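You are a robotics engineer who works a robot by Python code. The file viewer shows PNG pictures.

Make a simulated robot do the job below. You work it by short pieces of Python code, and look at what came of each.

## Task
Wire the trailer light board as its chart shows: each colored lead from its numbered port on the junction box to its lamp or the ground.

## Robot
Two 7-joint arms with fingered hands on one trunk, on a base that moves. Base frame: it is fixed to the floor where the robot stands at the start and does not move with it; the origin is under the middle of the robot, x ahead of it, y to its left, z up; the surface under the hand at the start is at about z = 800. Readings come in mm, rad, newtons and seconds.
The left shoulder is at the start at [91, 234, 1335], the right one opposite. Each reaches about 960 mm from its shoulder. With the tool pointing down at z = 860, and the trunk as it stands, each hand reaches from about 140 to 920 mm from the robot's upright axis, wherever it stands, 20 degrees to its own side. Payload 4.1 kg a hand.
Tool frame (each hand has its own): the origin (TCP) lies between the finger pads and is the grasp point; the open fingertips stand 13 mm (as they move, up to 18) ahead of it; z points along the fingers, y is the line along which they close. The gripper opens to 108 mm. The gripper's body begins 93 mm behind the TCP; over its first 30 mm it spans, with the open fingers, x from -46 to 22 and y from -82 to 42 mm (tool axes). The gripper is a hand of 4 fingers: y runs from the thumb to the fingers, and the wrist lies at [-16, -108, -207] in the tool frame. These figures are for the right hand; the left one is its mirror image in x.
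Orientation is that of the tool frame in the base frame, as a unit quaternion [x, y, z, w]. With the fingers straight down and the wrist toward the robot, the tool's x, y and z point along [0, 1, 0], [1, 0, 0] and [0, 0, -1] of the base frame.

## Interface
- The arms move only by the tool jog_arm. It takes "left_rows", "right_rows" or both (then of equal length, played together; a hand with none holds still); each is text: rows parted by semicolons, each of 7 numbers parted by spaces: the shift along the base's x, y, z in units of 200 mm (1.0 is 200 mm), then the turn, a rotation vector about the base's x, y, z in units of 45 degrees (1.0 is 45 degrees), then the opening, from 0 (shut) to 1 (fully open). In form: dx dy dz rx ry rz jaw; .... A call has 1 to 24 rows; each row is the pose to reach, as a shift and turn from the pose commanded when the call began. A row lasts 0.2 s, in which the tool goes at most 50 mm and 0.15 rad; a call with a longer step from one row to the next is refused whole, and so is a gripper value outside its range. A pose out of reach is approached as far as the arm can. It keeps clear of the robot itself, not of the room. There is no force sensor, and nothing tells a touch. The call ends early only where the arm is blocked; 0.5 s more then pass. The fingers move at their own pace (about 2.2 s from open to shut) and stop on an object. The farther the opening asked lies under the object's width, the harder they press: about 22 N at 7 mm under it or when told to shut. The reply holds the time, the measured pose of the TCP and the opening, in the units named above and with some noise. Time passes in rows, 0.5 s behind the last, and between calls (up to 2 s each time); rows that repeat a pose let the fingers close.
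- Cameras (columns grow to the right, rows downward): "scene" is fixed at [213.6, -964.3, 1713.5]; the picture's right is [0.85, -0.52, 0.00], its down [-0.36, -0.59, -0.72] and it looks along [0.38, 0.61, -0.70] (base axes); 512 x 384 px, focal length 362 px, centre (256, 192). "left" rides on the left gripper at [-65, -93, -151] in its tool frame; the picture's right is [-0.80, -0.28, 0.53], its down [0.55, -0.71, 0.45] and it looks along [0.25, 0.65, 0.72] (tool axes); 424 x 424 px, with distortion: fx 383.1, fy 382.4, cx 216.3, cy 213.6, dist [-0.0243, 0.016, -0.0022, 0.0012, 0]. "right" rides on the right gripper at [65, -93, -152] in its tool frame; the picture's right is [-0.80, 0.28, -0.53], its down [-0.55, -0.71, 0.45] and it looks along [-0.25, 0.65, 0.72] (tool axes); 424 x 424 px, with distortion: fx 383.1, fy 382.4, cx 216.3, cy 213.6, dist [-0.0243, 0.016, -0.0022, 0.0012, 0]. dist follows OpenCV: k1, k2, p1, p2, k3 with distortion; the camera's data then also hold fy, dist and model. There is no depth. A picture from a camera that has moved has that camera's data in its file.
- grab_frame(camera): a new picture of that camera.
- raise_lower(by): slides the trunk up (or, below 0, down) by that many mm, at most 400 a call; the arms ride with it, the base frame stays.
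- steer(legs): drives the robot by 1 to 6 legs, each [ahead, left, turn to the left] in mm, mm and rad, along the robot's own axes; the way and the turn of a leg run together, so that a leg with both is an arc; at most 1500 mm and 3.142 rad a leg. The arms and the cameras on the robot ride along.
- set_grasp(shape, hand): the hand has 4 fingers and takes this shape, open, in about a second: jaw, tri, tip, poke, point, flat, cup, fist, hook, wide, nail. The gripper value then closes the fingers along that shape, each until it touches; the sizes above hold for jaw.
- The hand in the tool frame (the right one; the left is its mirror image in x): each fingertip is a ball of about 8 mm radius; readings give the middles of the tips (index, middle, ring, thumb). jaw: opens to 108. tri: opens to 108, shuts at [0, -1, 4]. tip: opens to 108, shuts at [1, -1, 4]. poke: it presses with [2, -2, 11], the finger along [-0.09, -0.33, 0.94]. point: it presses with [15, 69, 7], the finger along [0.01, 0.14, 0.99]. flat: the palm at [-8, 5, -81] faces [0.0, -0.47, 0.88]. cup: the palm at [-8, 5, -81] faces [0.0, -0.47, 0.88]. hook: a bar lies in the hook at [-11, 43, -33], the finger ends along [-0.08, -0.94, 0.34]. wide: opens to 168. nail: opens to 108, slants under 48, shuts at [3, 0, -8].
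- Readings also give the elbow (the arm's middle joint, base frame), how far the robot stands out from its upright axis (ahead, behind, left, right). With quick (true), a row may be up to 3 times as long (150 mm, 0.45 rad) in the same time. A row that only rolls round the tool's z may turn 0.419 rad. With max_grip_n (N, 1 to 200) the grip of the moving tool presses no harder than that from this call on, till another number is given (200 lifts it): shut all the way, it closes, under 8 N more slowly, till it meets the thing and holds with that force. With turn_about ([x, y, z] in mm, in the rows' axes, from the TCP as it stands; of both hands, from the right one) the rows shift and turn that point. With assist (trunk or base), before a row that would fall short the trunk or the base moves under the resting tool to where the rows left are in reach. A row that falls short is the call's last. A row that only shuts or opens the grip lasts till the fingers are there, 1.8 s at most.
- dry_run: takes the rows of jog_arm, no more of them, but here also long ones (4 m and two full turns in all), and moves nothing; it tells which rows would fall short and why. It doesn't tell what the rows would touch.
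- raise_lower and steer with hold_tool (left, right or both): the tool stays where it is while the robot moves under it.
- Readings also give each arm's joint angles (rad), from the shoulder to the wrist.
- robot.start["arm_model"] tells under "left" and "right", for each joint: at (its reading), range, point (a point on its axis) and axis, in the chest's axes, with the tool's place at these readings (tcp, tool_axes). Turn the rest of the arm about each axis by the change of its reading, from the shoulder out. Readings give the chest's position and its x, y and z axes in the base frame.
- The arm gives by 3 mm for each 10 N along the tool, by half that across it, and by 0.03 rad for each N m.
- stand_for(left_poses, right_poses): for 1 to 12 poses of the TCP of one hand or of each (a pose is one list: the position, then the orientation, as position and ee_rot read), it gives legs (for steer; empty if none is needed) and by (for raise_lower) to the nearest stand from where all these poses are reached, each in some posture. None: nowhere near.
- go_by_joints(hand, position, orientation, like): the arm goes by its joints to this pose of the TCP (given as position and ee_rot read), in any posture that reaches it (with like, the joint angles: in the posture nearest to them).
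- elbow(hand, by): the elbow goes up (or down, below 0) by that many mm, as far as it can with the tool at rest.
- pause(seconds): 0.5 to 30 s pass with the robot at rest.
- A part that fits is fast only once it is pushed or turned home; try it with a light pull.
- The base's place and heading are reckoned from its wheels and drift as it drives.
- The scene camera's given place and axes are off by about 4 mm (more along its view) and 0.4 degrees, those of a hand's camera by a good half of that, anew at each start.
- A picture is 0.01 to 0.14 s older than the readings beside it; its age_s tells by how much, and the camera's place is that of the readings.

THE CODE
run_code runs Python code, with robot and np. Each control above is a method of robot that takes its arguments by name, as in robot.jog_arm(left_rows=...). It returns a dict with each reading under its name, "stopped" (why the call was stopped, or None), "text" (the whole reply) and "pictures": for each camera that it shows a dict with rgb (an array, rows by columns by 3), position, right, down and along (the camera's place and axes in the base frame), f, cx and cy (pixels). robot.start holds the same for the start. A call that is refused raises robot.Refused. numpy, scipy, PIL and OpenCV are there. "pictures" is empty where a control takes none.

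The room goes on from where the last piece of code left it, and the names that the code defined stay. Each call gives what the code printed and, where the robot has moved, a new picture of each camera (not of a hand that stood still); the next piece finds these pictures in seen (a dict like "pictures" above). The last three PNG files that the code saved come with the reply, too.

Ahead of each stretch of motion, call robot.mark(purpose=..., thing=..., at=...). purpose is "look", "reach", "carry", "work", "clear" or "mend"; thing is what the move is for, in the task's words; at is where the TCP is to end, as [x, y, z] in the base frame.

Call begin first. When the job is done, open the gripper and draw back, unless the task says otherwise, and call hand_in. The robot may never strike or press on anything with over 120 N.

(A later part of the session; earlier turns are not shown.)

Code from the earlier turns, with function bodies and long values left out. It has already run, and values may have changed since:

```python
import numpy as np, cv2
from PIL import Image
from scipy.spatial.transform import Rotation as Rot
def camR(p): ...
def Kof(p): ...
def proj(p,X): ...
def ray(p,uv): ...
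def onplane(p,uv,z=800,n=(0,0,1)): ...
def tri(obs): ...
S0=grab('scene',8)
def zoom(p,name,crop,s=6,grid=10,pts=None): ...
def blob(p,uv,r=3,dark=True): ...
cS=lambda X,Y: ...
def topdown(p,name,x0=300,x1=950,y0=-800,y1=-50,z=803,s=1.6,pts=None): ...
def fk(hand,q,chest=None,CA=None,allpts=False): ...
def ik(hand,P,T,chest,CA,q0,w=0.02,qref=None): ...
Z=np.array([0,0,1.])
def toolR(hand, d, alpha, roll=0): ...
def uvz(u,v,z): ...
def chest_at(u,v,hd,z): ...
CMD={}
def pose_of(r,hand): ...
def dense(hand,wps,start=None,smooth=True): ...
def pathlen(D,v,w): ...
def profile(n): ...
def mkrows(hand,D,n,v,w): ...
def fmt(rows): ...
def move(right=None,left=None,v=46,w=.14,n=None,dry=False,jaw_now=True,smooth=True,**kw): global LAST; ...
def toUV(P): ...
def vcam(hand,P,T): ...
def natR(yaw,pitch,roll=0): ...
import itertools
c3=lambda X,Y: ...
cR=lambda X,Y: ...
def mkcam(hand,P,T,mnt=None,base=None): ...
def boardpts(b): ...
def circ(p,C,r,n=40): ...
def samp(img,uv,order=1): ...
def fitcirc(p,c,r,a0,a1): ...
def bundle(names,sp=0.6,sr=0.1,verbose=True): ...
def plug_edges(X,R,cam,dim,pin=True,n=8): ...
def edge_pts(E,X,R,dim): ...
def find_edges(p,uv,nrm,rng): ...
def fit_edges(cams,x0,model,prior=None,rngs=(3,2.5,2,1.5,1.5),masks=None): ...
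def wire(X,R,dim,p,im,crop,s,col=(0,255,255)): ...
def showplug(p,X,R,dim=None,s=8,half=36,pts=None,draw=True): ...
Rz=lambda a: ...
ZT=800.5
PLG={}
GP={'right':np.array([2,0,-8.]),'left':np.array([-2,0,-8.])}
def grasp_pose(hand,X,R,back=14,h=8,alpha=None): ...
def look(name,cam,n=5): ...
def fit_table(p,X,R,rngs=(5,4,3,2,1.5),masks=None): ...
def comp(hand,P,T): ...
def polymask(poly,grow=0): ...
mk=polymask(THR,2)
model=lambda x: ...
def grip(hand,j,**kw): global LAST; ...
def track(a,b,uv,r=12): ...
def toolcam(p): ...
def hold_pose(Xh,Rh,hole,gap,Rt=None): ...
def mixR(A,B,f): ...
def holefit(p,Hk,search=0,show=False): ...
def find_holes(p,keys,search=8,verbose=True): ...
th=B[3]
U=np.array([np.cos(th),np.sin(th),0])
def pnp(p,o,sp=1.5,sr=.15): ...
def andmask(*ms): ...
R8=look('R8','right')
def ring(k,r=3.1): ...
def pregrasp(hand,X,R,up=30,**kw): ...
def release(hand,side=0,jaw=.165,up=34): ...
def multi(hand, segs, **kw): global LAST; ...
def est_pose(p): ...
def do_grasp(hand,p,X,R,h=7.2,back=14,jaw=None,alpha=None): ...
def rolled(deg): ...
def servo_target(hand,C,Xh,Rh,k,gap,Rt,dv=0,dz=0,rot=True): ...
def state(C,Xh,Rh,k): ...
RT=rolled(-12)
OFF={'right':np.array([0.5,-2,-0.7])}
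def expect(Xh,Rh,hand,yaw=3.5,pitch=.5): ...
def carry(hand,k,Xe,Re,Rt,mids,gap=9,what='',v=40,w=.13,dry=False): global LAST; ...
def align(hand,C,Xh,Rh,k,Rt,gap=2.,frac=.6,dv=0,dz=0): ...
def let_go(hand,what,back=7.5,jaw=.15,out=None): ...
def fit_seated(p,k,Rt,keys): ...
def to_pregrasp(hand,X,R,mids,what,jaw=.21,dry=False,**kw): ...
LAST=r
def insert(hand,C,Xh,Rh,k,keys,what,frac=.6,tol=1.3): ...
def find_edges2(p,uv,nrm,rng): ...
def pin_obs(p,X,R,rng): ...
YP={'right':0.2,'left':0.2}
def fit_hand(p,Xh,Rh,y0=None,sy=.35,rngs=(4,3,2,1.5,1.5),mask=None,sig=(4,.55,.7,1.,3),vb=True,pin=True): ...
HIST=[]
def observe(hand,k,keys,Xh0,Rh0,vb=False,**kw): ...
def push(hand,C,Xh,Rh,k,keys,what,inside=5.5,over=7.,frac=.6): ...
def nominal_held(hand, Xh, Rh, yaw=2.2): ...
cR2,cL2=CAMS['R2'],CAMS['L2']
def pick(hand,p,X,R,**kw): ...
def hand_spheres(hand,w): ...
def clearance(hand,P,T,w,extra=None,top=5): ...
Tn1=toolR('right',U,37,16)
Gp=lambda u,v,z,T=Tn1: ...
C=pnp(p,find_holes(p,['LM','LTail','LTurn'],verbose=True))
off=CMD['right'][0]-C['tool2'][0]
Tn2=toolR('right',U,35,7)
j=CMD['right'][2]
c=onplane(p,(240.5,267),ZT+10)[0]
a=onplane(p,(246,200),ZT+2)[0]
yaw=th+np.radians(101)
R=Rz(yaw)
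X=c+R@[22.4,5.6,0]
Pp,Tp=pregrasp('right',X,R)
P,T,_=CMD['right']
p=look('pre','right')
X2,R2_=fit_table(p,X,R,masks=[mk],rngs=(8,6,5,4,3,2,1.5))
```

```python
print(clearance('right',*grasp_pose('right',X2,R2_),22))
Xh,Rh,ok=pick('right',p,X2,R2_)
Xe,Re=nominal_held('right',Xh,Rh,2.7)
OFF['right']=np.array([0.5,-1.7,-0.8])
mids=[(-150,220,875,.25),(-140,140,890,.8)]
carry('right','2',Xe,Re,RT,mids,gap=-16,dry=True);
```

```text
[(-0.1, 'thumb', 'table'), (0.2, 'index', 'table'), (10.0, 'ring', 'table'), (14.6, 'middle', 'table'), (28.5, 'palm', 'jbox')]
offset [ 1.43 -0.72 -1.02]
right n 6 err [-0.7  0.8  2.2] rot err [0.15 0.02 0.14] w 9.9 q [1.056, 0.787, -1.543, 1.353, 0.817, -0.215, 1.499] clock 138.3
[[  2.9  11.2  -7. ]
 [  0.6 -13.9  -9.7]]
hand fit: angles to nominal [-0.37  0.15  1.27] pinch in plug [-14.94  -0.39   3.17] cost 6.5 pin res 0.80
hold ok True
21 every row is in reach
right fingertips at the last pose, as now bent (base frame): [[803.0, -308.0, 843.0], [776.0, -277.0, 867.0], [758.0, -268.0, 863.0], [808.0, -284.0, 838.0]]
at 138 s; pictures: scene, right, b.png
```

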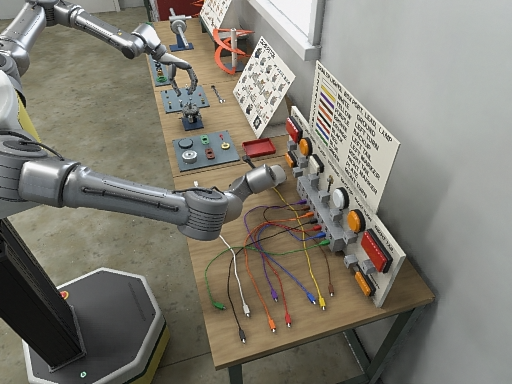

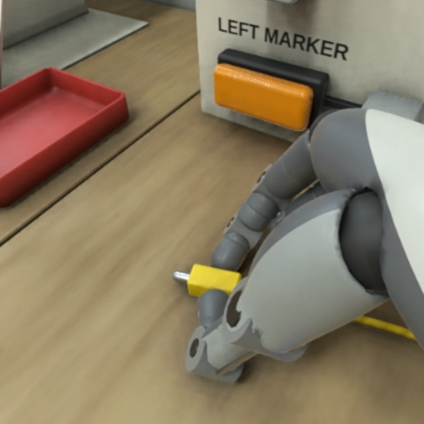

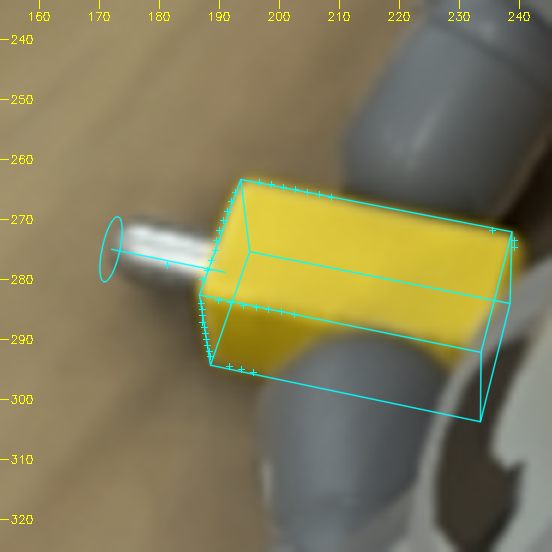

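```python
carry('right','2',Xe,Re,RT,mids,gap=5,what="yellow lead's plug to port 2")
keys=['1','LTurn','PL','GND','BK','RTurn']; STRIP=[]
C,Xh,Rh,e=observe('right','2',keys,Xe,Re,vb=True)
print('offset',CMD['right'][0]-C['tool2'][0],LAST['right_elbow'],C['tips'][[0,3]])
```

```text
right n 20 err [-0.9  1.6  0.8] rot err [-0.19  0.28 -0.02] w 8.4 q [0.838, 0.171, -0.632, 0.813, -0.372, -1.723, 2.555] clock 142.8
  1 [137.82 321.13] off [0.33 1.17] depth 0.56 ring 0.018 rad 2.90
  PL [128.65 122.27] off [0.08 1.41] depth 0.73 ring 0.008 rad 3.14
  GND [187.16  71.4 ] off [0.7  0.82] depth 0.52 ring 0.030 rad 3.10
  BK [218.71  44.06] off [0.97 0.56] depth 0.43 ring 0.058 rad 3.19
  RTurn [240.12  25.34] off [1.3  0.07] depth 0.21 ring 0.058 rad 3.38
pnp ['1', 'PL', 'GND', 'BK', 'RTurn'] [ 0.22 -0.34  0.41  0.06 -0.18  0.26] max res 0.13 sd [0.06 0.11 0.08]
hand fit: angles to nominal [-0.    0.21  5.21] pinch in plug [-15.52  -0.3    2.9 ] cost 4.0 pin res -0.03
tip (u,v,z) from hole [-4.79  1.19  0.15] roll,pitch(nose down),yaw [-12.16   0.4    2.73]
offset [ 0.67 -1.23 -1.24] [385.7, -241.6, 985.1] [[  3.5  10.2  -7.4]
 [  1.2 -11.9 -10.1]]
at 143 s; pictures: scene, right, a.png
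```

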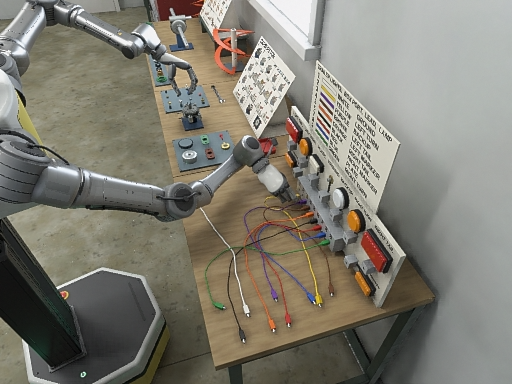

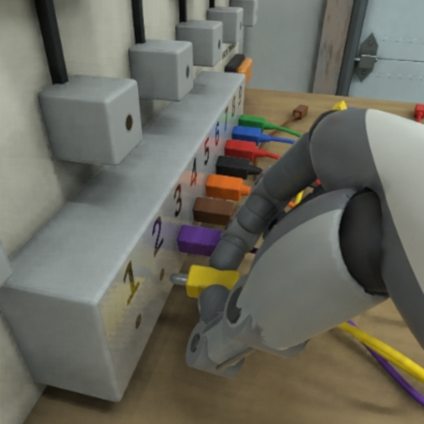

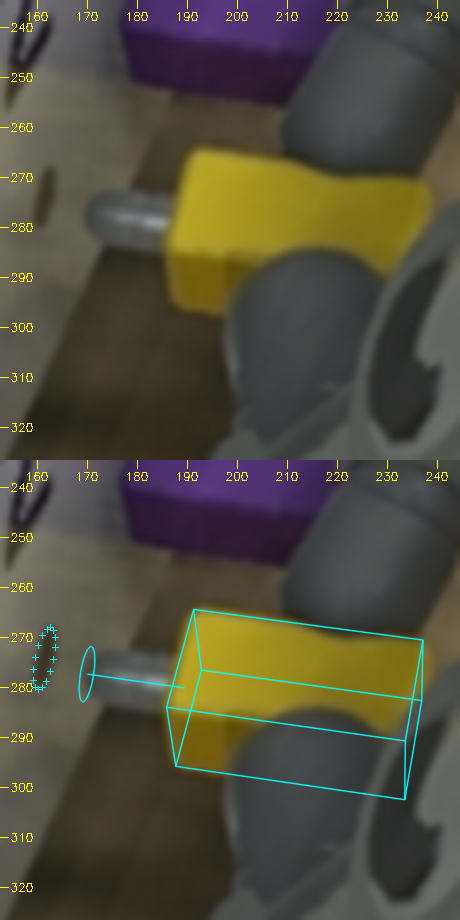

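```python
C,Xh,Rh,e,ok=push('right',C,Xh,Rh,'2',keys,"yellow lead's plug into port 2"); print(ok)
Image.open('a.png').save('b.png')
if ok:
    let_go('right',"yellow lead's plug in port 2")
    Rg=look('Rg','right'); zoom(Rg,'c.png',(100,200,330,400),2.5,20)
    S=look('S','scene')
    print(onplane(S,[(196,183.5)],806),onplane(S0,[(196,184)],806))
    X0=np.array([542.9,-12.9,805.7]); R0_=Rz(np.radians(68.8))
    Image.fromarray(np.hstack([zoom(S0,None,(175,165,235,245),6),zoom(S,None,(175,165,235,245),6)])).save('a.png')
```

```text
tip (u,v,z) from hole [-4.79  1.19  0.15] roll,pitch(nose down),yaw [-12.16   0.4    2.73]
right n 3 err [-3.2  2.3  0.7] rot err [ 0.06 -0.14 -0.06] w 8.7 q [0.888, 0.147, -0.628, 0.7, -0.353, -1.688, 2.595] clock 144.1
pnp ['1', 'PL', 'GND', 'BK'] [ 1.9   0.09  0.58 -0.17 -0.03  0.07] max res 0.52 sd [0.06 0.12 0.09]
hand fit: angles to nominal [0.15 0.1  4.35] pinch in plug [-14.42  -0.09   3.  ] cost 2.2 pin res -0.25
tip (u,v,z) from hole [3.52 0.36 0.19] roll,pitch(nose down),yaw [-11.93  -0.39   0.06]
right n 4 err [-5.7  2.8  1.3] rot err [ 0.09 -0.16 -0.16] w 8.7 q [0.918, 0.136, -0.634, 0.63, -0.337, -1.651, 2.608]
pnp ['1', 'LTurn', 'PL', 'GND', 'BK'] [ 0.31  0.25 -0.38 -0.02  0.06  0.04] max res 0.25 sd [0.05 0.1  0.07]
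hand fit: angles to nominal [-0.    0.24  4.98] pinch in plug [-13.46   0.23   2.83] cost 0.7 pin res 0.15
tip (u,v,z) from hole [ 9.31 -0.23 -0.09] roll,pitch(nose down),yaw [-11.92   0.     0.51]
True
right n 7 err [ 0.4  0.7 -0. ] rot err [ 0.04 -0.01  0.03] w 16.8 q [0.853, 0.19, -0.625, 0.881, -0.358, -1.801, 2.534] clock 147.9
[[537.82 -11.85 806.  ]] [[536.68 -14.33 806.  ]]
at 148 s; pictures: scene, right, b.png, c.png, a.png
```

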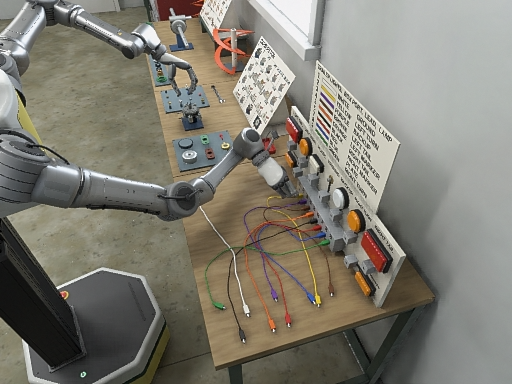

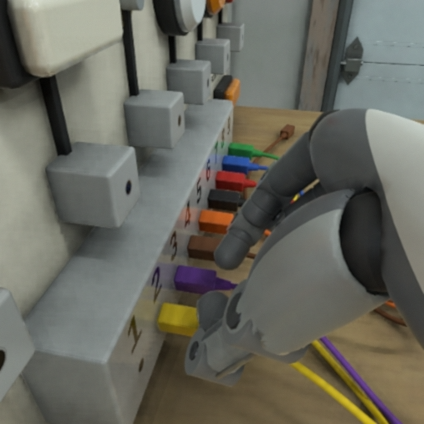

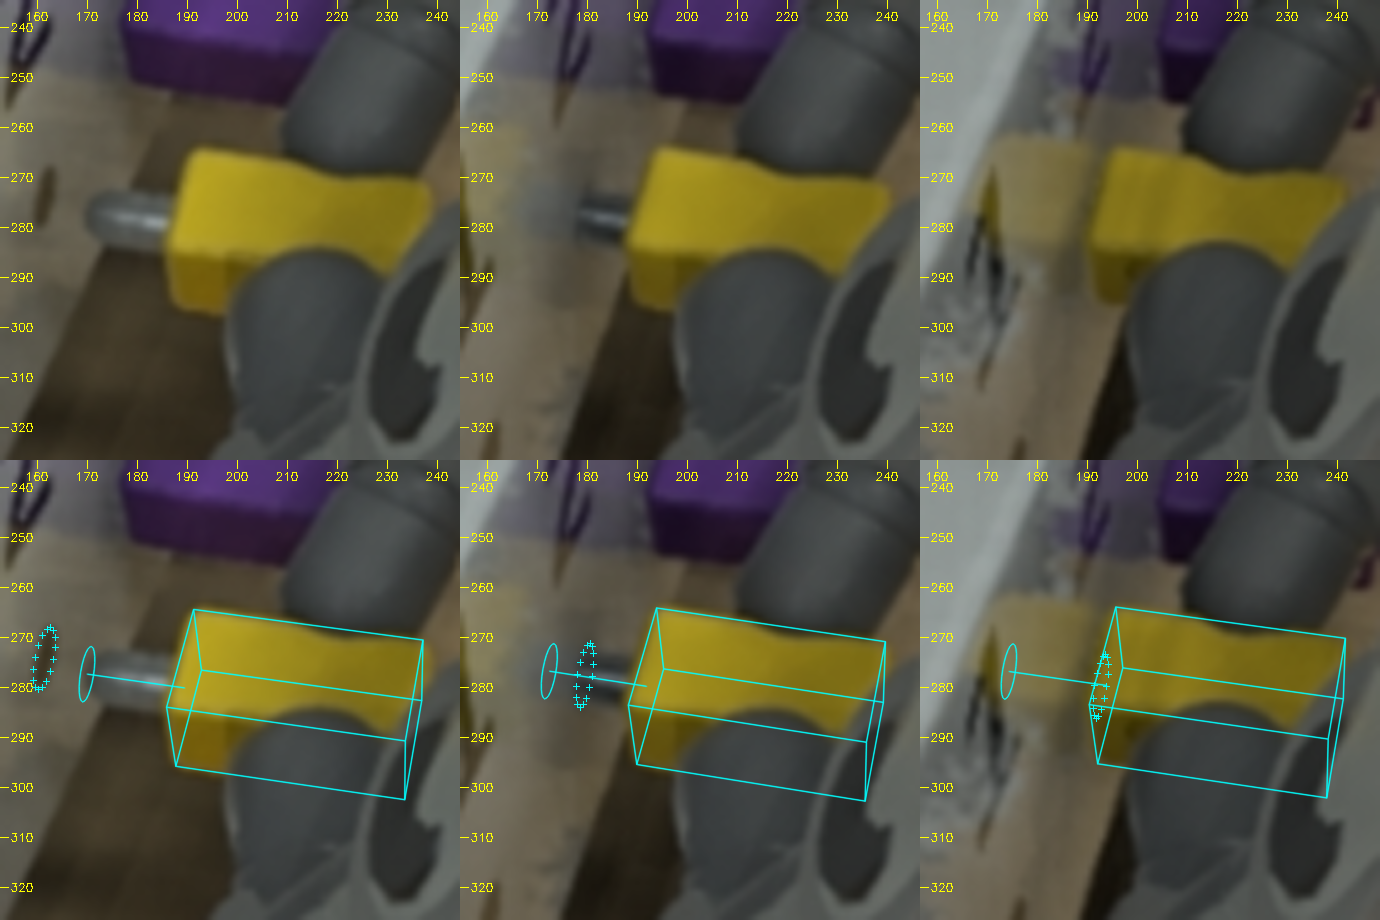

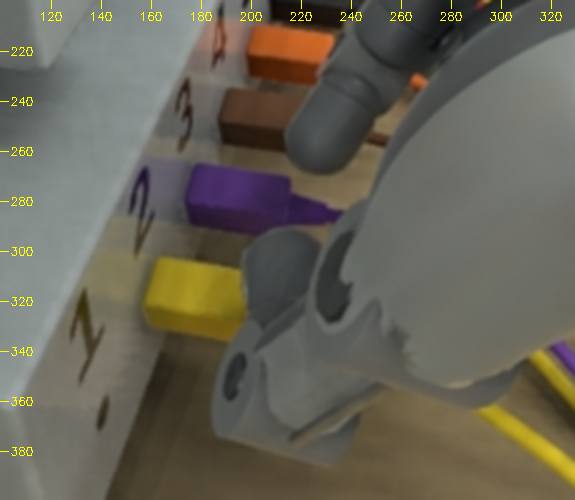

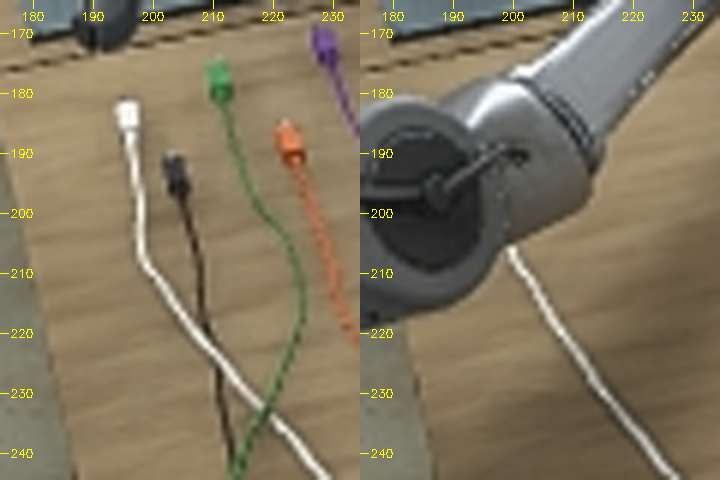

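```python
X0,R0_=fit_table(cR2,np.array([540,-14,805.7]),Rz(np.radians(68.8))); print(X0,np.degrees(np.arctan2(R0_[1,0],R0_[0,0])))
p,X,R=to_pregrasp('right',X0,R0_,[(-130,140,900,.35),(-310,250,880,.9)],"white lead's left plug",jaw=.21)
print(LAST['right_elbow'])
```

```text
[542.63 -15.22 805.7 ] 69.304770844195
right n 14 err [-0.5  1.6  1. ] rot err [-0.17  0.21  0.08] w 23.1 q [0.305, 0.459, -0.995, 2.143, -0.164, -1.337, 1.792]
plug moved [-0.86  2.25  0.  ] yaw 73.55207153128609 uv [-335.43  299.86  805.7 ]
[211.5, -379.6, 886.7]
at 151 s; pictures: scene, right, a.png
```

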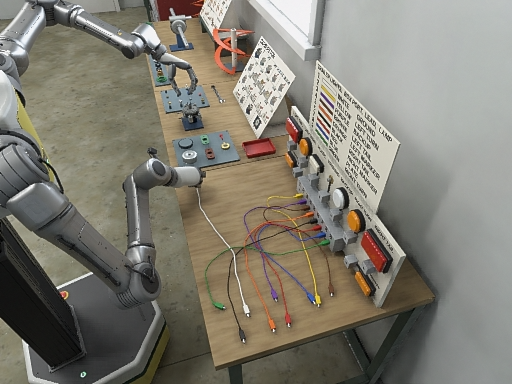

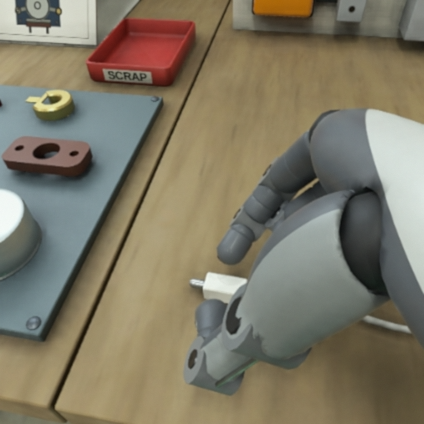

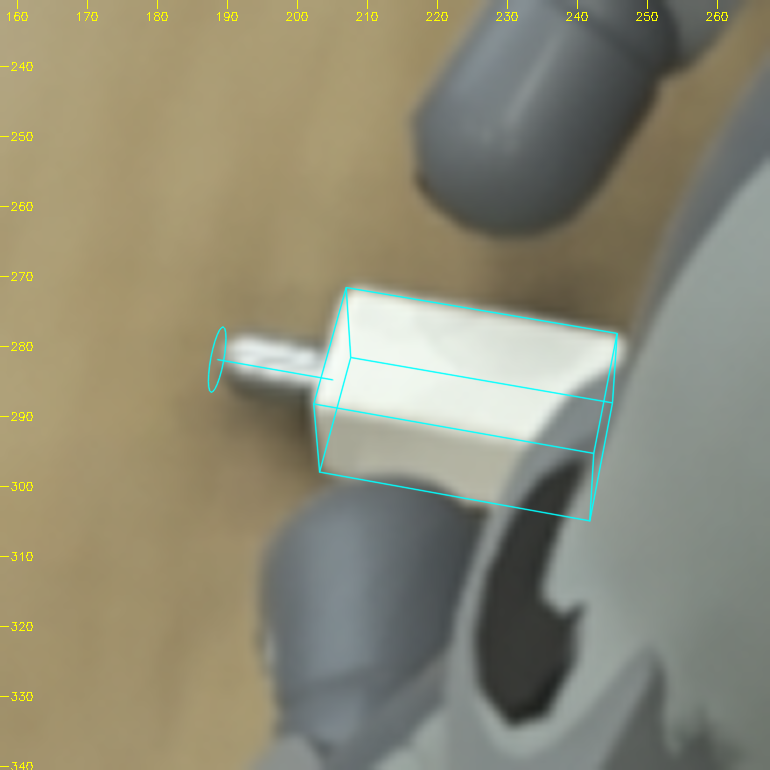

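```python
Xh,Rh,ok=pick('right',p,X,R)
if ok:
    Xe,Re=nominal_held('right',Xh,Rh,2.9)
    OFF['right']=np.array([0.6,-1.4,-1.1])
    carry('right','1',Xe,Re,RT,[(-295,235,875,.2),(-150,150,885,.75)],gap=5,what="white lead's plug to port 1")
    keys=['LM','LTurn','PL','GND','BK','RTurn']; STRIP=[]
    C,Xh,Rh,e=observe('right','1',keys+['1'],Xe,Re,vb=True)
    print('offset',CMD['right'][0]-C['tool2'][0],LAST['right_elbow'],C['tips'][[0,3]])
```

```text
offset [ 0.49 -1.63 -0.84]
right n 5 err [-1.9  1.   3.3] rot err [ 0.14  0.23 -0.02] w 14.0 q [0.309, 0.506, -0.991, 2.051, -0.11, -1.164, 1.763] clock 153.1
[[  2.9  14.   -8.1]
 [  0.9 -14.   -9.1]]
hand fit: angles to nominal [-0.18 -0.09 -0.19] pinch in plug [-15.01   0.45   2.64] cost 5.5 pin res 0.60
hold ok True
right n 18 err [-0.3  0.2  1.5] rot err [-0.41  0.08  0.02] w 9.2 q [0.894, 0.098, -0.62, 0.693, -0.391, -1.7, 2.59] clock 157.3
  LTurn [ 42.87 197.17] off [ 0.45 -2.71] depth 0.94 ring 0.003 rad 3.16
  PL [155.16  98.17] off [ 0.13 -2.02] depth 0.72 ring 0.010 rad 3.04
  GND [200.02  59.09] off [ 0.19 -1.67] depth 0.44 ring 0.029 rad 2.97
  BK [225.83  36.66] off [ 0.25 -1.49] depth 0.30 ring 0.056 rad 3.06
  RTurn [243.93  20.97] off [ 0.33 -1.39] depth 0.21 ring 0.059 rad 3.05
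  1 [162.63 273.23] off [ 0.54 -2.3 ] depth 0.46 ring 0.038 rad 3.02
pnp ['LTurn', 'PL', 'GND', 'BK', 'RTurn', '1'] [ 0.21  0.93 -0.62  0.1  -0.16  0.06] max res 0.14 sd [0.07 0.15 0.08]
hand fit: angles to nominal [-0.03 -0.61  0.71] pinch in plug [-15.03   0.16   1.56] cost 7.2 pin res 0.01
tip (u,v,z) from hole [-4.7  -0.58  1.79] roll,pitch(nose down),yaw [-12.29  -1.61  -1.84]
offset [ 0.07 -1.14 -0.91] [392.6, -209.1, 993.8] [[  2.9  10.7  -7.7]
 [  1.7 -11.7  -9.9]]
at 157 s; pictures: scene, right, b.png, a.png
```

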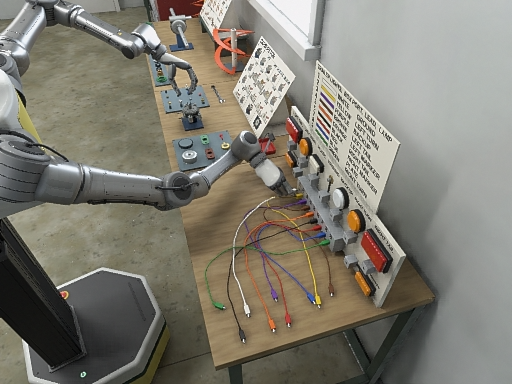

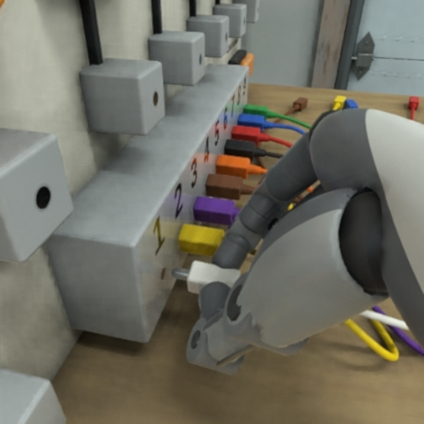

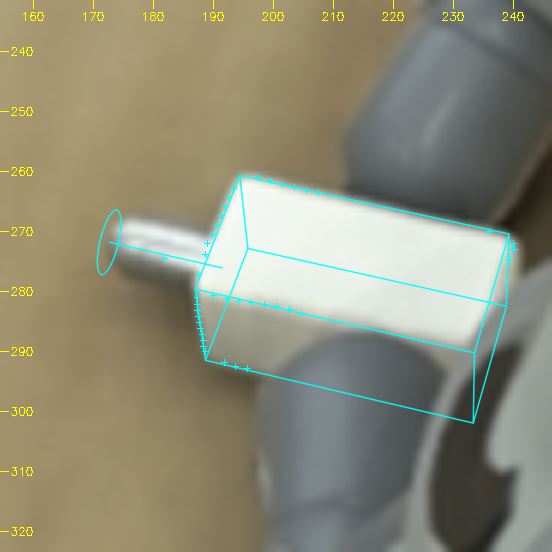

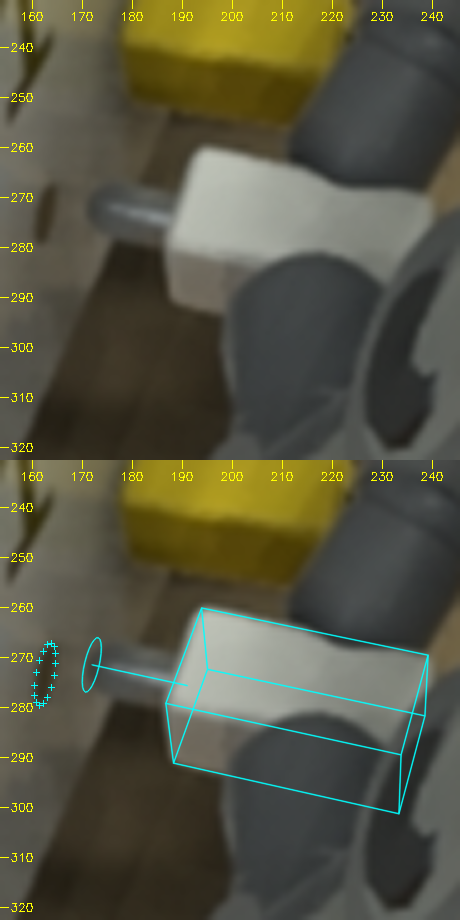

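```python
def thumb_top(p):
    xs=np.arange(210,222,1.) if p['hand']=='right' else THX
    uv=np.c_[xs,np.full(len(xs),THY[p['hand']])]; e,w=find_edges(p,uv,np.tile([0,1.],(len(xs),1)),4.5)
    return np.median(e[:,1])
THY={'right':283.}
for k,c in HIST: print(k,round(thumb_top(c),1),end='; ')
print()
YP['right']=.85
Xh,Rh,_,D=fit_hand(C,Xe,Re,sy=.15)
C,Xh,Rh,e,ok=push('right',C,Xh,Rh,'1',keys,"white lead's plug into port 1"); print(ok)
YP['right']=.2
```

```text
7 284.1; 7 283.3; 6 284.9; 6 284.0; 6 283.4; 5 284.1; 5 283.7; 5 283.0; 4 281.6; 4 282.1; 4 281.7; 3 283.5; 3 283.1; 3 282.9; 2 284.2; 2 284.3; 2 282.9; 1 281.3; 
hand fit: angles to nominal [-0.01 -0.92  1.06] pinch in plug [-15.23   0.8    2.51] cost 8.6 pin res -0.02
tip (u,v,z) from hole [-4.49 -1.24  1.11] roll,pitch(nose down),yaw [-12.28  -1.84  -1.44]
right n 3 err [-2.   1.4  0.5] rot err [-0.06  0.02 -0.08] w 10.0 q [0.927, 0.091, -0.616, 0.63, -0.365, -1.662, 2.574] clock 158.4
pnp ['LTurn', 'PL', 'GND', 'BK'] [ 0.45 -0.01  0.64  0.07 -0.01 -0.04] max res 0.16 sd [0.21 0.34 0.17]
hand fit: angles to nominal [-0.06 -1.13  1.62] pinch in plug [-14.34   0.75   2.56] cost 3.5 pin res -0.20
tip (u,v,z) from hole [3.18 0.06 0.15] roll,pitch(nose down),yaw [-12.09  -0.65  -0.18]
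right n 4 err [-5.6  1.6  1.6] rot err [-0.23  0.14 -0.27] w 10.5 q [0.969, 0.075, -0.623, 0.531, -0.344, -1.613, 2.592]
pnp ['LTurn', 'PL', 'GND'] [ 0.74  0.15 -0.67  0.11 -0.01  0.02] max res 0.17 sd [0.21 0.48 0.22]
hand fit: angles to nominal [ 0.06 -1.03  2.35] pinch in plug [-13.07   1.12   2.5 ] cost 3.1 pin res -0.55
tip (u,v,z) from hole [ 9.47 -0.52 -0.07] roll,pitch(nose down),yaw [-12.12  -0.32   0.37]
True
at 160 s; pictures: scene, right, a.png
```

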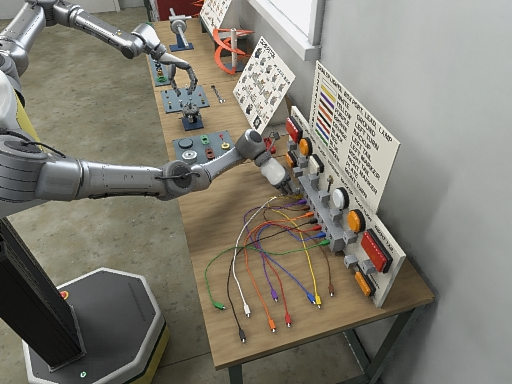

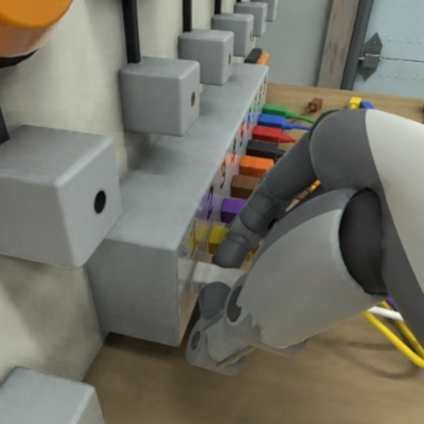

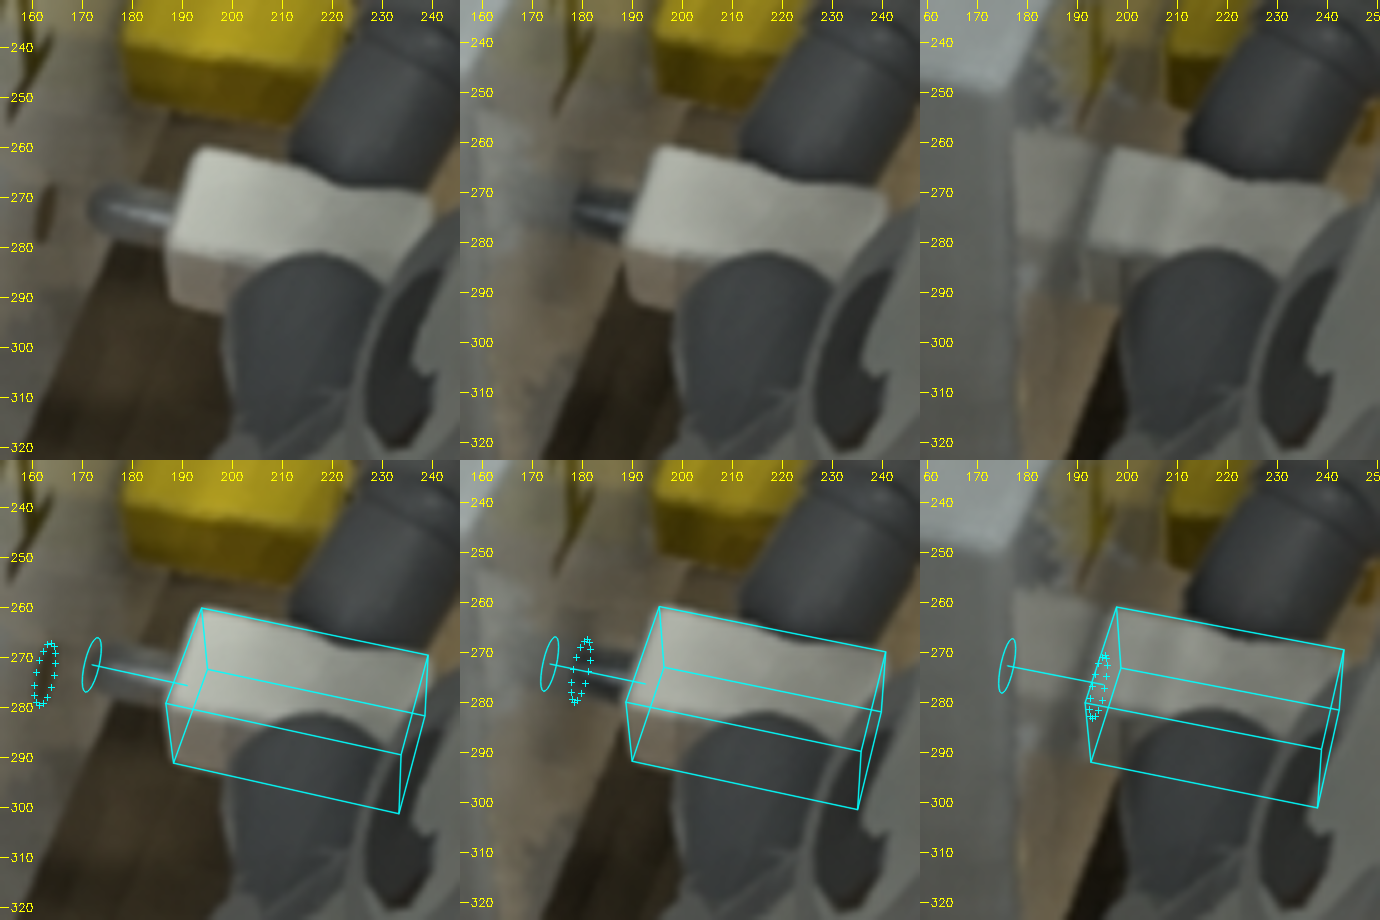

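```python
let_go('right',"white lead's plug in port 1")
Rg=look('Rg','right'); zoom(Rg,'c.png',(100,60,330,400),3,20)
HANDR=np.array([(182,424),(184,360),(195,300),(215,245),(235,200),(275,150),(312,112),(424,100),(424,424)],np.float32)
pts=np.array([(x,y,0) for x in range(-450,301,75) for y in range(-450,-1151,-70)],float)
def free(p,Q):
    c=(Q-p['position'])@p['along']; uv=proj(p,Q)
    return np.array([c[i]>0 and 0<a<424 and 0<b<424 and cv2.pointPolygonTest(HANDR,(float(a),float(b)),False)<0 for i,(a,b) in enumerate(uv)])
def natB(yaw,pitch,roll=0):
    return (Rot.from_rotvec([0,0,np.radians(yaw)])*Rot.from_rotvec([0,-np.radians(pitch),0])*Rot.from_rotvec([np.radians(roll),0,0])).as_matrix()@np.array([[0,1,0],[1,0,0],[0,0,-1.]])
res=[]
for x,y,z,yaw,pitch,roll in itertools.product([150,300],[-450,-600],[1050,1200],[-60,-80,-100,-120],[-35,-20,-5],[-50,-35,-20,0]):
    T=natB(yaw,pitch,roll); P=np.array([x,y,z],float); res.append((free(mkcam('right',P,T),pts).mean(),x,y,z,yaw,pitch,roll))
res.sort(reverse=True); c0,CA0=np.array(LAST['chest position']),np.array(LAST['chest axes']); qn=np.array(LAST['right_joint angles'])
n=0
for r_ in res[:40]:
    T=natB(*r_[4:]); q=ik('right',np.array(r_[1:4],float),T,c0,CA0,qn)
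    if q[1]<1 and q[3]>.05: print(np.round(r_,2),q[0],'%.2f'%q[3],fk('right',q[0],c0,CA0,True)[2][3].round()); n+=1
    if n>10: break
a=HIST[0][1]; b=HIST[-3][1]
Image.fromarray(np.hstack([zoom(a,None,(324,0,424,120),5),zoom(b,None,(324,0,424,120),5),zoom(R8,None,(324,0,424,120),5)])).save('a.png')
```

```text
right n 7 err [-1.   1.4  1.3] rot err [0.02 0.03 0.06] w 14.9 q [0.883, 0.124, -0.585, 0.819, -0.405, -1.773, 2.496] clock 162.0
[   0.98  300.   -450.   1200.    -80.    -35.    -35.  ] [ 1.79  0.03  1.62  1.93 -2.22 -1.55 -0.67] 0.43 [ 461. -136. 1299.]
[   0.98  300.   -450.   1050.    -80.    -35.    -35.  ] [ 1.59 -0.08  1.81  2.02 -1.94 -1.42 -0.61] 0.33 [ 460. -122. 1204.]
[   0.97  300.   -450.   1050.   -100.    -20.    -20.  ] [ 1.66 -0.08  1.81  2.17 -1.86 -1.32 -0.18] 0.32 [ 459. -113. 1232.]
[   0.97  150.   -450.   1200.    -80.    -35.    -20.  ] [ 1.86  0.37  1.47  2.24 -2.17 -1.42 -1.11] 0.27 [ 455. -249. 1369.]
[   0.96  300.   -450.   1200.   -100.    -20.    -20.  ] [ 1.82  0.03  1.55  2.05 -2.16 -1.5  -0.23] 0.43 [ 457. -129. 1312.]
[   0.96  300.   -450.   1050.    -60.    -35.    -35.  ] [ 1.63 -0.17  1.81  2.1  -1.86 -1.3  -0.92] 0.23 [ 448.  -85. 1209.]
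[   0.96  300.   -600.   1200.   -120.    -35.    -20.  ] [ 1.88  0.61  1.76  1.54 -2.23 -1.63  0.11] 0.38 [ 433. -334. 1387.]
[   0.95  300.   -600.   1200.   -100.    -35.    -20.  ] [ 1.85  0.56  1.73  1.56 -2.18 -1.58 -0.23] 0.42 [ 443. -320. 1372.]
[   0.95  150.   -600.   1200.    -60.    -35.    -20.  ] [ 1.86  0.64  1.58  1.88 -2.03 -1.37 -1.34] 0.64 [ 429. -347. 1385.]
[   0.95  150.   -600.   1200.    -80.    -35.    -20.  ] [ 1.82  0.69  1.59  1.82 -2.1  -1.42 -0.98] 0.59 [ 425. -367. 1377.]
[   0.94  300.   -450.   1200.    -60.    -35.    -35.  ] [ 1.7  -0.04  1.46  2.   -2.08 -1.57 -1.06] 0.36 [ 461. -119. 1259.]
at 162 s; pictures: scene, right, c.png, a.png
```

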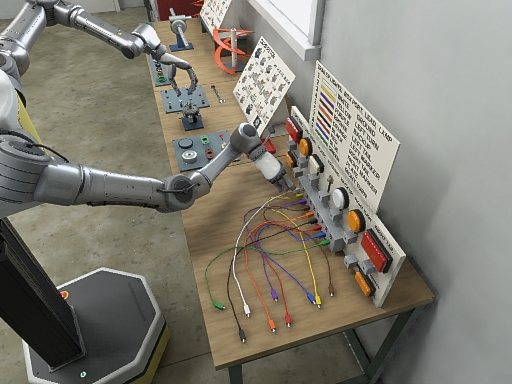

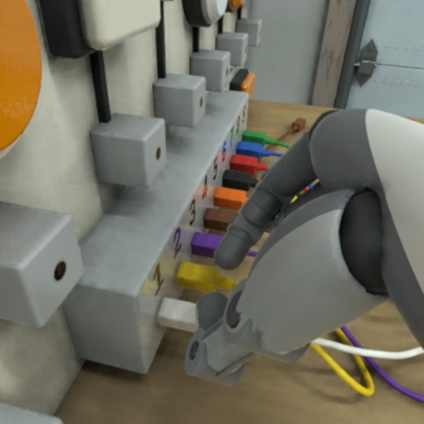

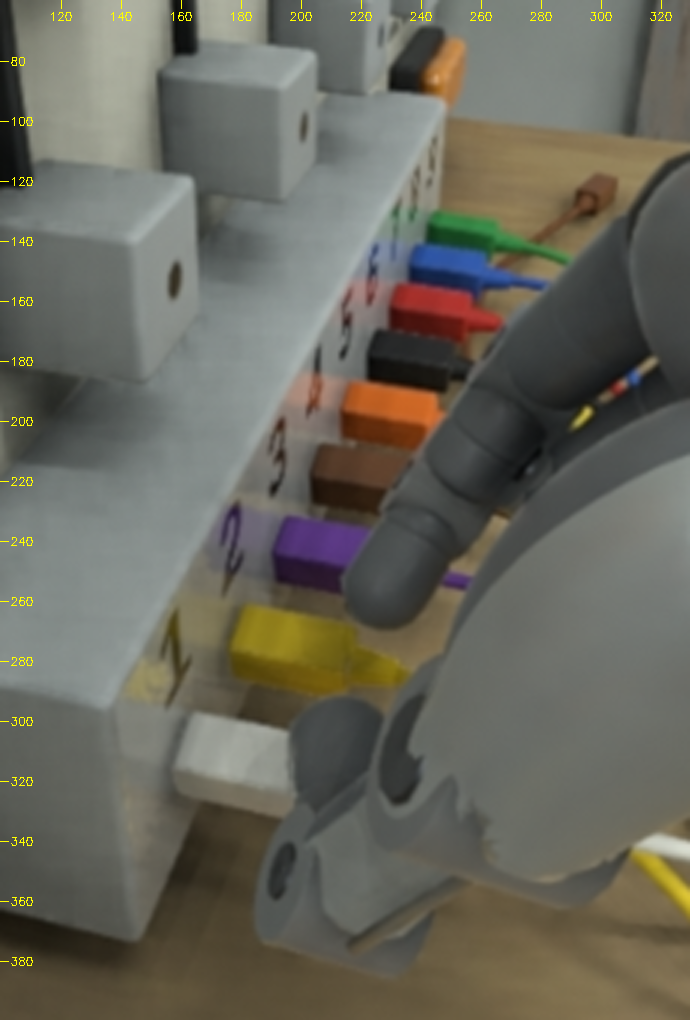

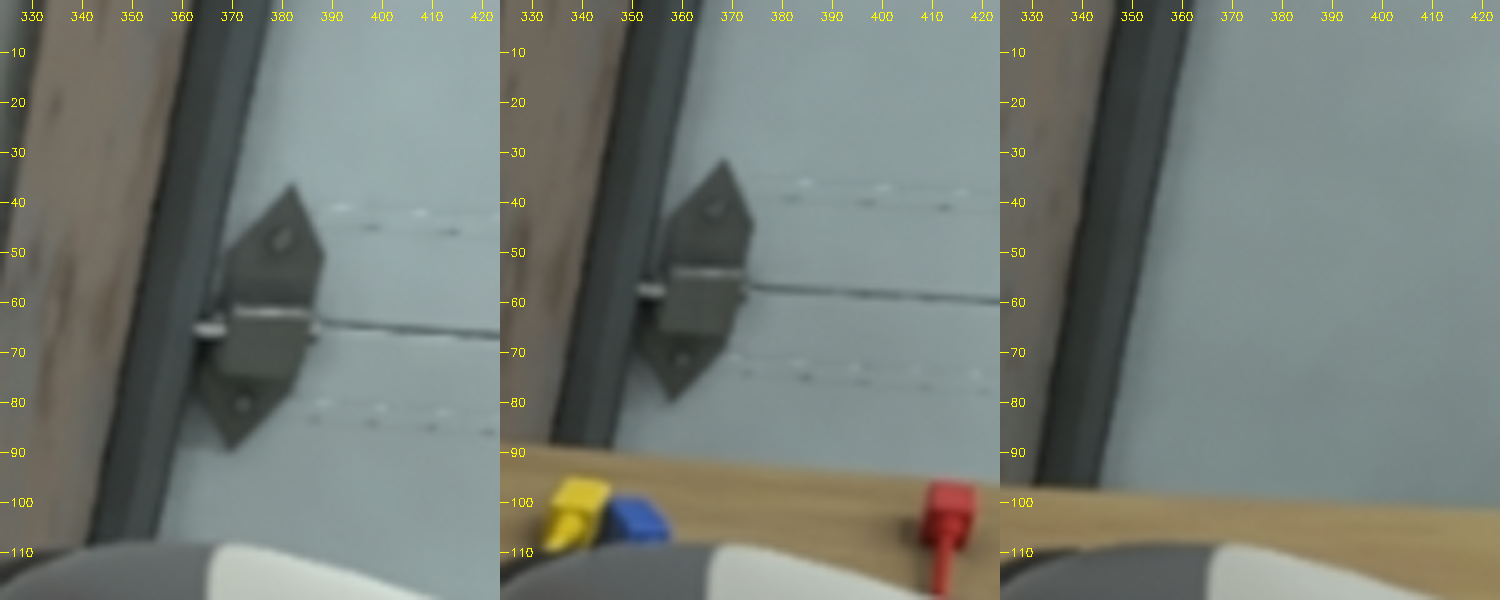

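```python
for ua,ub in (((381.7,36.3),(368.3,31)),((369.6,89.6),(358,80))):
    X,er=tri([(a,ua),(b,ub)]); print(X,toUV(X),er)
res=[]
for x,y,z,yaw,pitch,roll in itertools.product([250,400],[-450,-550],[1000,1150],[-10,-30,-50,-70],[-35,-20,-5],[-50,-35,-20,0]):
    T=natB(yaw,pitch,roll); P=np.array([x,y,z],float); res.append((free(mkcam('right',P,T),pts).mean(),x,y,z,yaw,pitch,roll))
res.sort(reverse=True); n=0
for r_ in res[:120]:
    T=natB(*r_[4:]); q=ik('right',np.array(r_[1:4],float),T,c0,CA0,qn)
    el=fk('right',q[0],c0,CA0,True)[2][3]
    if q[1]<1 and q[3]>.1 and el[1]<-200: print(np.round(r_,2),q[0],'%.2f'%q[3],el.round()); n+=1
    if n>12: break
```

```text
[  148.69 -1774.08   716.23] [ -278.41 -1503.69   716.23] [array([ 0., -0.]), array([-0.,  0.])]
[  130.29 -1815.75   514.31] [ -285.87 -1548.62   514.31] [array([-0.1,  0.1]), array([ 0.1, -0.1])]
[   0.95  400.   -450.   1150.    -30.    -35.    -20.  ] [ 1.72  1.79 -1.48  2.26  1.82 -1.79  1.1 ] 0.22 [ 153. -586. 1367.]
[   0.95  250.   -550.   1150.    -50.    -35.    -20.  ] [ 1.76  0.33  1.65  1.96 -1.9  -1.42 -1.31] 0.55 [ 468. -248. 1321.]
[   0.93  400.   -550.   1000.    -70.    -35.    -35.  ] [ 1.41  0.09  1.75  1.56 -1.81 -1.46 -0.52] 0.49 [ 468. -201. 1158.]
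[   0.93  400.   -550.   1150.    -70.    -35.    -35.  ] [ 1.62  0.19  1.64  1.52 -2.02 -1.59 -0.6 ] 0.42 [ 477. -213. 1252.]
[   0.92  400.   -550.   1150.    -50.    -35.    -20.  ] [ 1.78  0.23  1.76  1.61 -1.94 -1.48 -0.84] 0.52 [ 469. -208. 1316.]
[   0.91  250.   -550.   1150.    -70.    -35.    -20.  ] [ 1.73  0.38  1.66  1.91 -1.96 -1.47 -0.96] 0.53 [ 468. -269. 1313.]
[   0.9  250.  -550.  1000.   -70.   -35.   -35. ] [ 1.38  0.13  1.79  1.96 -1.7  -1.33 -0.96] 0.53 [ 467. -221. 1149.]
[   0.88  250.   -550.   1150.    -30.    -35.    -20.  ] [ 1.83  0.3   1.67  2.03 -1.85 -1.37 -1.67] 0.49 [ 464. -228. 1343.]
[   0.88  250.   -550.   1150.    -70.    -35.    -35.  ] [ 1.57  0.25  1.57  1.91 -1.96 -1.47 -1.05] 0.54 [ 477. -242. 1241.]
[   0.88  250.   -550.   1000.    -30.    -35.    -20.  ] [ 1.51  0.21  1.83  2.1  -1.47 -1.36 -1.71] 0.41 [ 476. -234. 1207.]
[   0.88  250.   -550.   1000.    -50.    -35.    -20.  ] [ 1.44  0.23  1.8   2.03 -1.54 -1.42 -1.32] 0.48 [ 473. -249. 1183.]
[   0.87  250.   -550.   1150.    -70.    -20.    -20.  ] [ 1.78  0.27  1.61  2.08 -1.83 -1.29 -0.99] 0.43 [ 469. -224. 1322.]
[   0.83  400.   -550.   1150.    -70.    -35.    -20.  ] [ 1.78  0.28  1.78  1.56 -2.01 -1.53 -0.49] 0.47 [ 469. -228. 1320.]
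at 162 s; pictures: none, as the robot has not moved
```

```python
Tr=natB(-28,-32,-18); Pr=np.array([400,-500,1080.])
print(free(mkcam('right',Pr,Tr),pts).mean())
P,T,_=CMD['right']
wp=[(uvz(-150,40,960),mixR(T,Tr,.25),.15),(Pr,Tr,.15)]
r=move(right=wp,dry=True)
if 'every row is in reach' in r['text']:
    robot.mark(purpose="clear",thing="right hand, away from the junction box",at=Pr.tolist())
    move(right=wp); print(LAST['right_elbow'],LAST['stands out'])
    Rf=look('Rf','right'); zoom(Rf,'a.png',(0,0,424,424),2.5,20,proj(Rf,[(-100+330*np.cos(t),-500+330*np.sin(t),0) for t in np.linspace(0,6.28,30)]))
    S=look('S','scene'); topdown(S,'b.png',x0=300,x1=900,y0=-800,y1=-100,s=1.8);
```

```text
0.7933884297520661
16 rows: every row is in reach
right fingertips at the last pose, as now bent (base frame): [[416.0, -504.0, 1078.0], [425.0, -505.0, 1129.0], [421.0, -519.0, 1141.0], [392.0, -492.0, 1096.0]]
right n 16 err [-0.7 -1.7  1.2] rot err [ 0.13 -0.2  -0.06] w 15.0 q [1.243, 0.052, 1.178, 1.888, -1.361, -1.984, -1.229]
[453.9, -203.5, 1107.7] [713.0, 289.0, 640.0, 556.0]
at 166 s; pictures: scene, right, a.png, b.png
```

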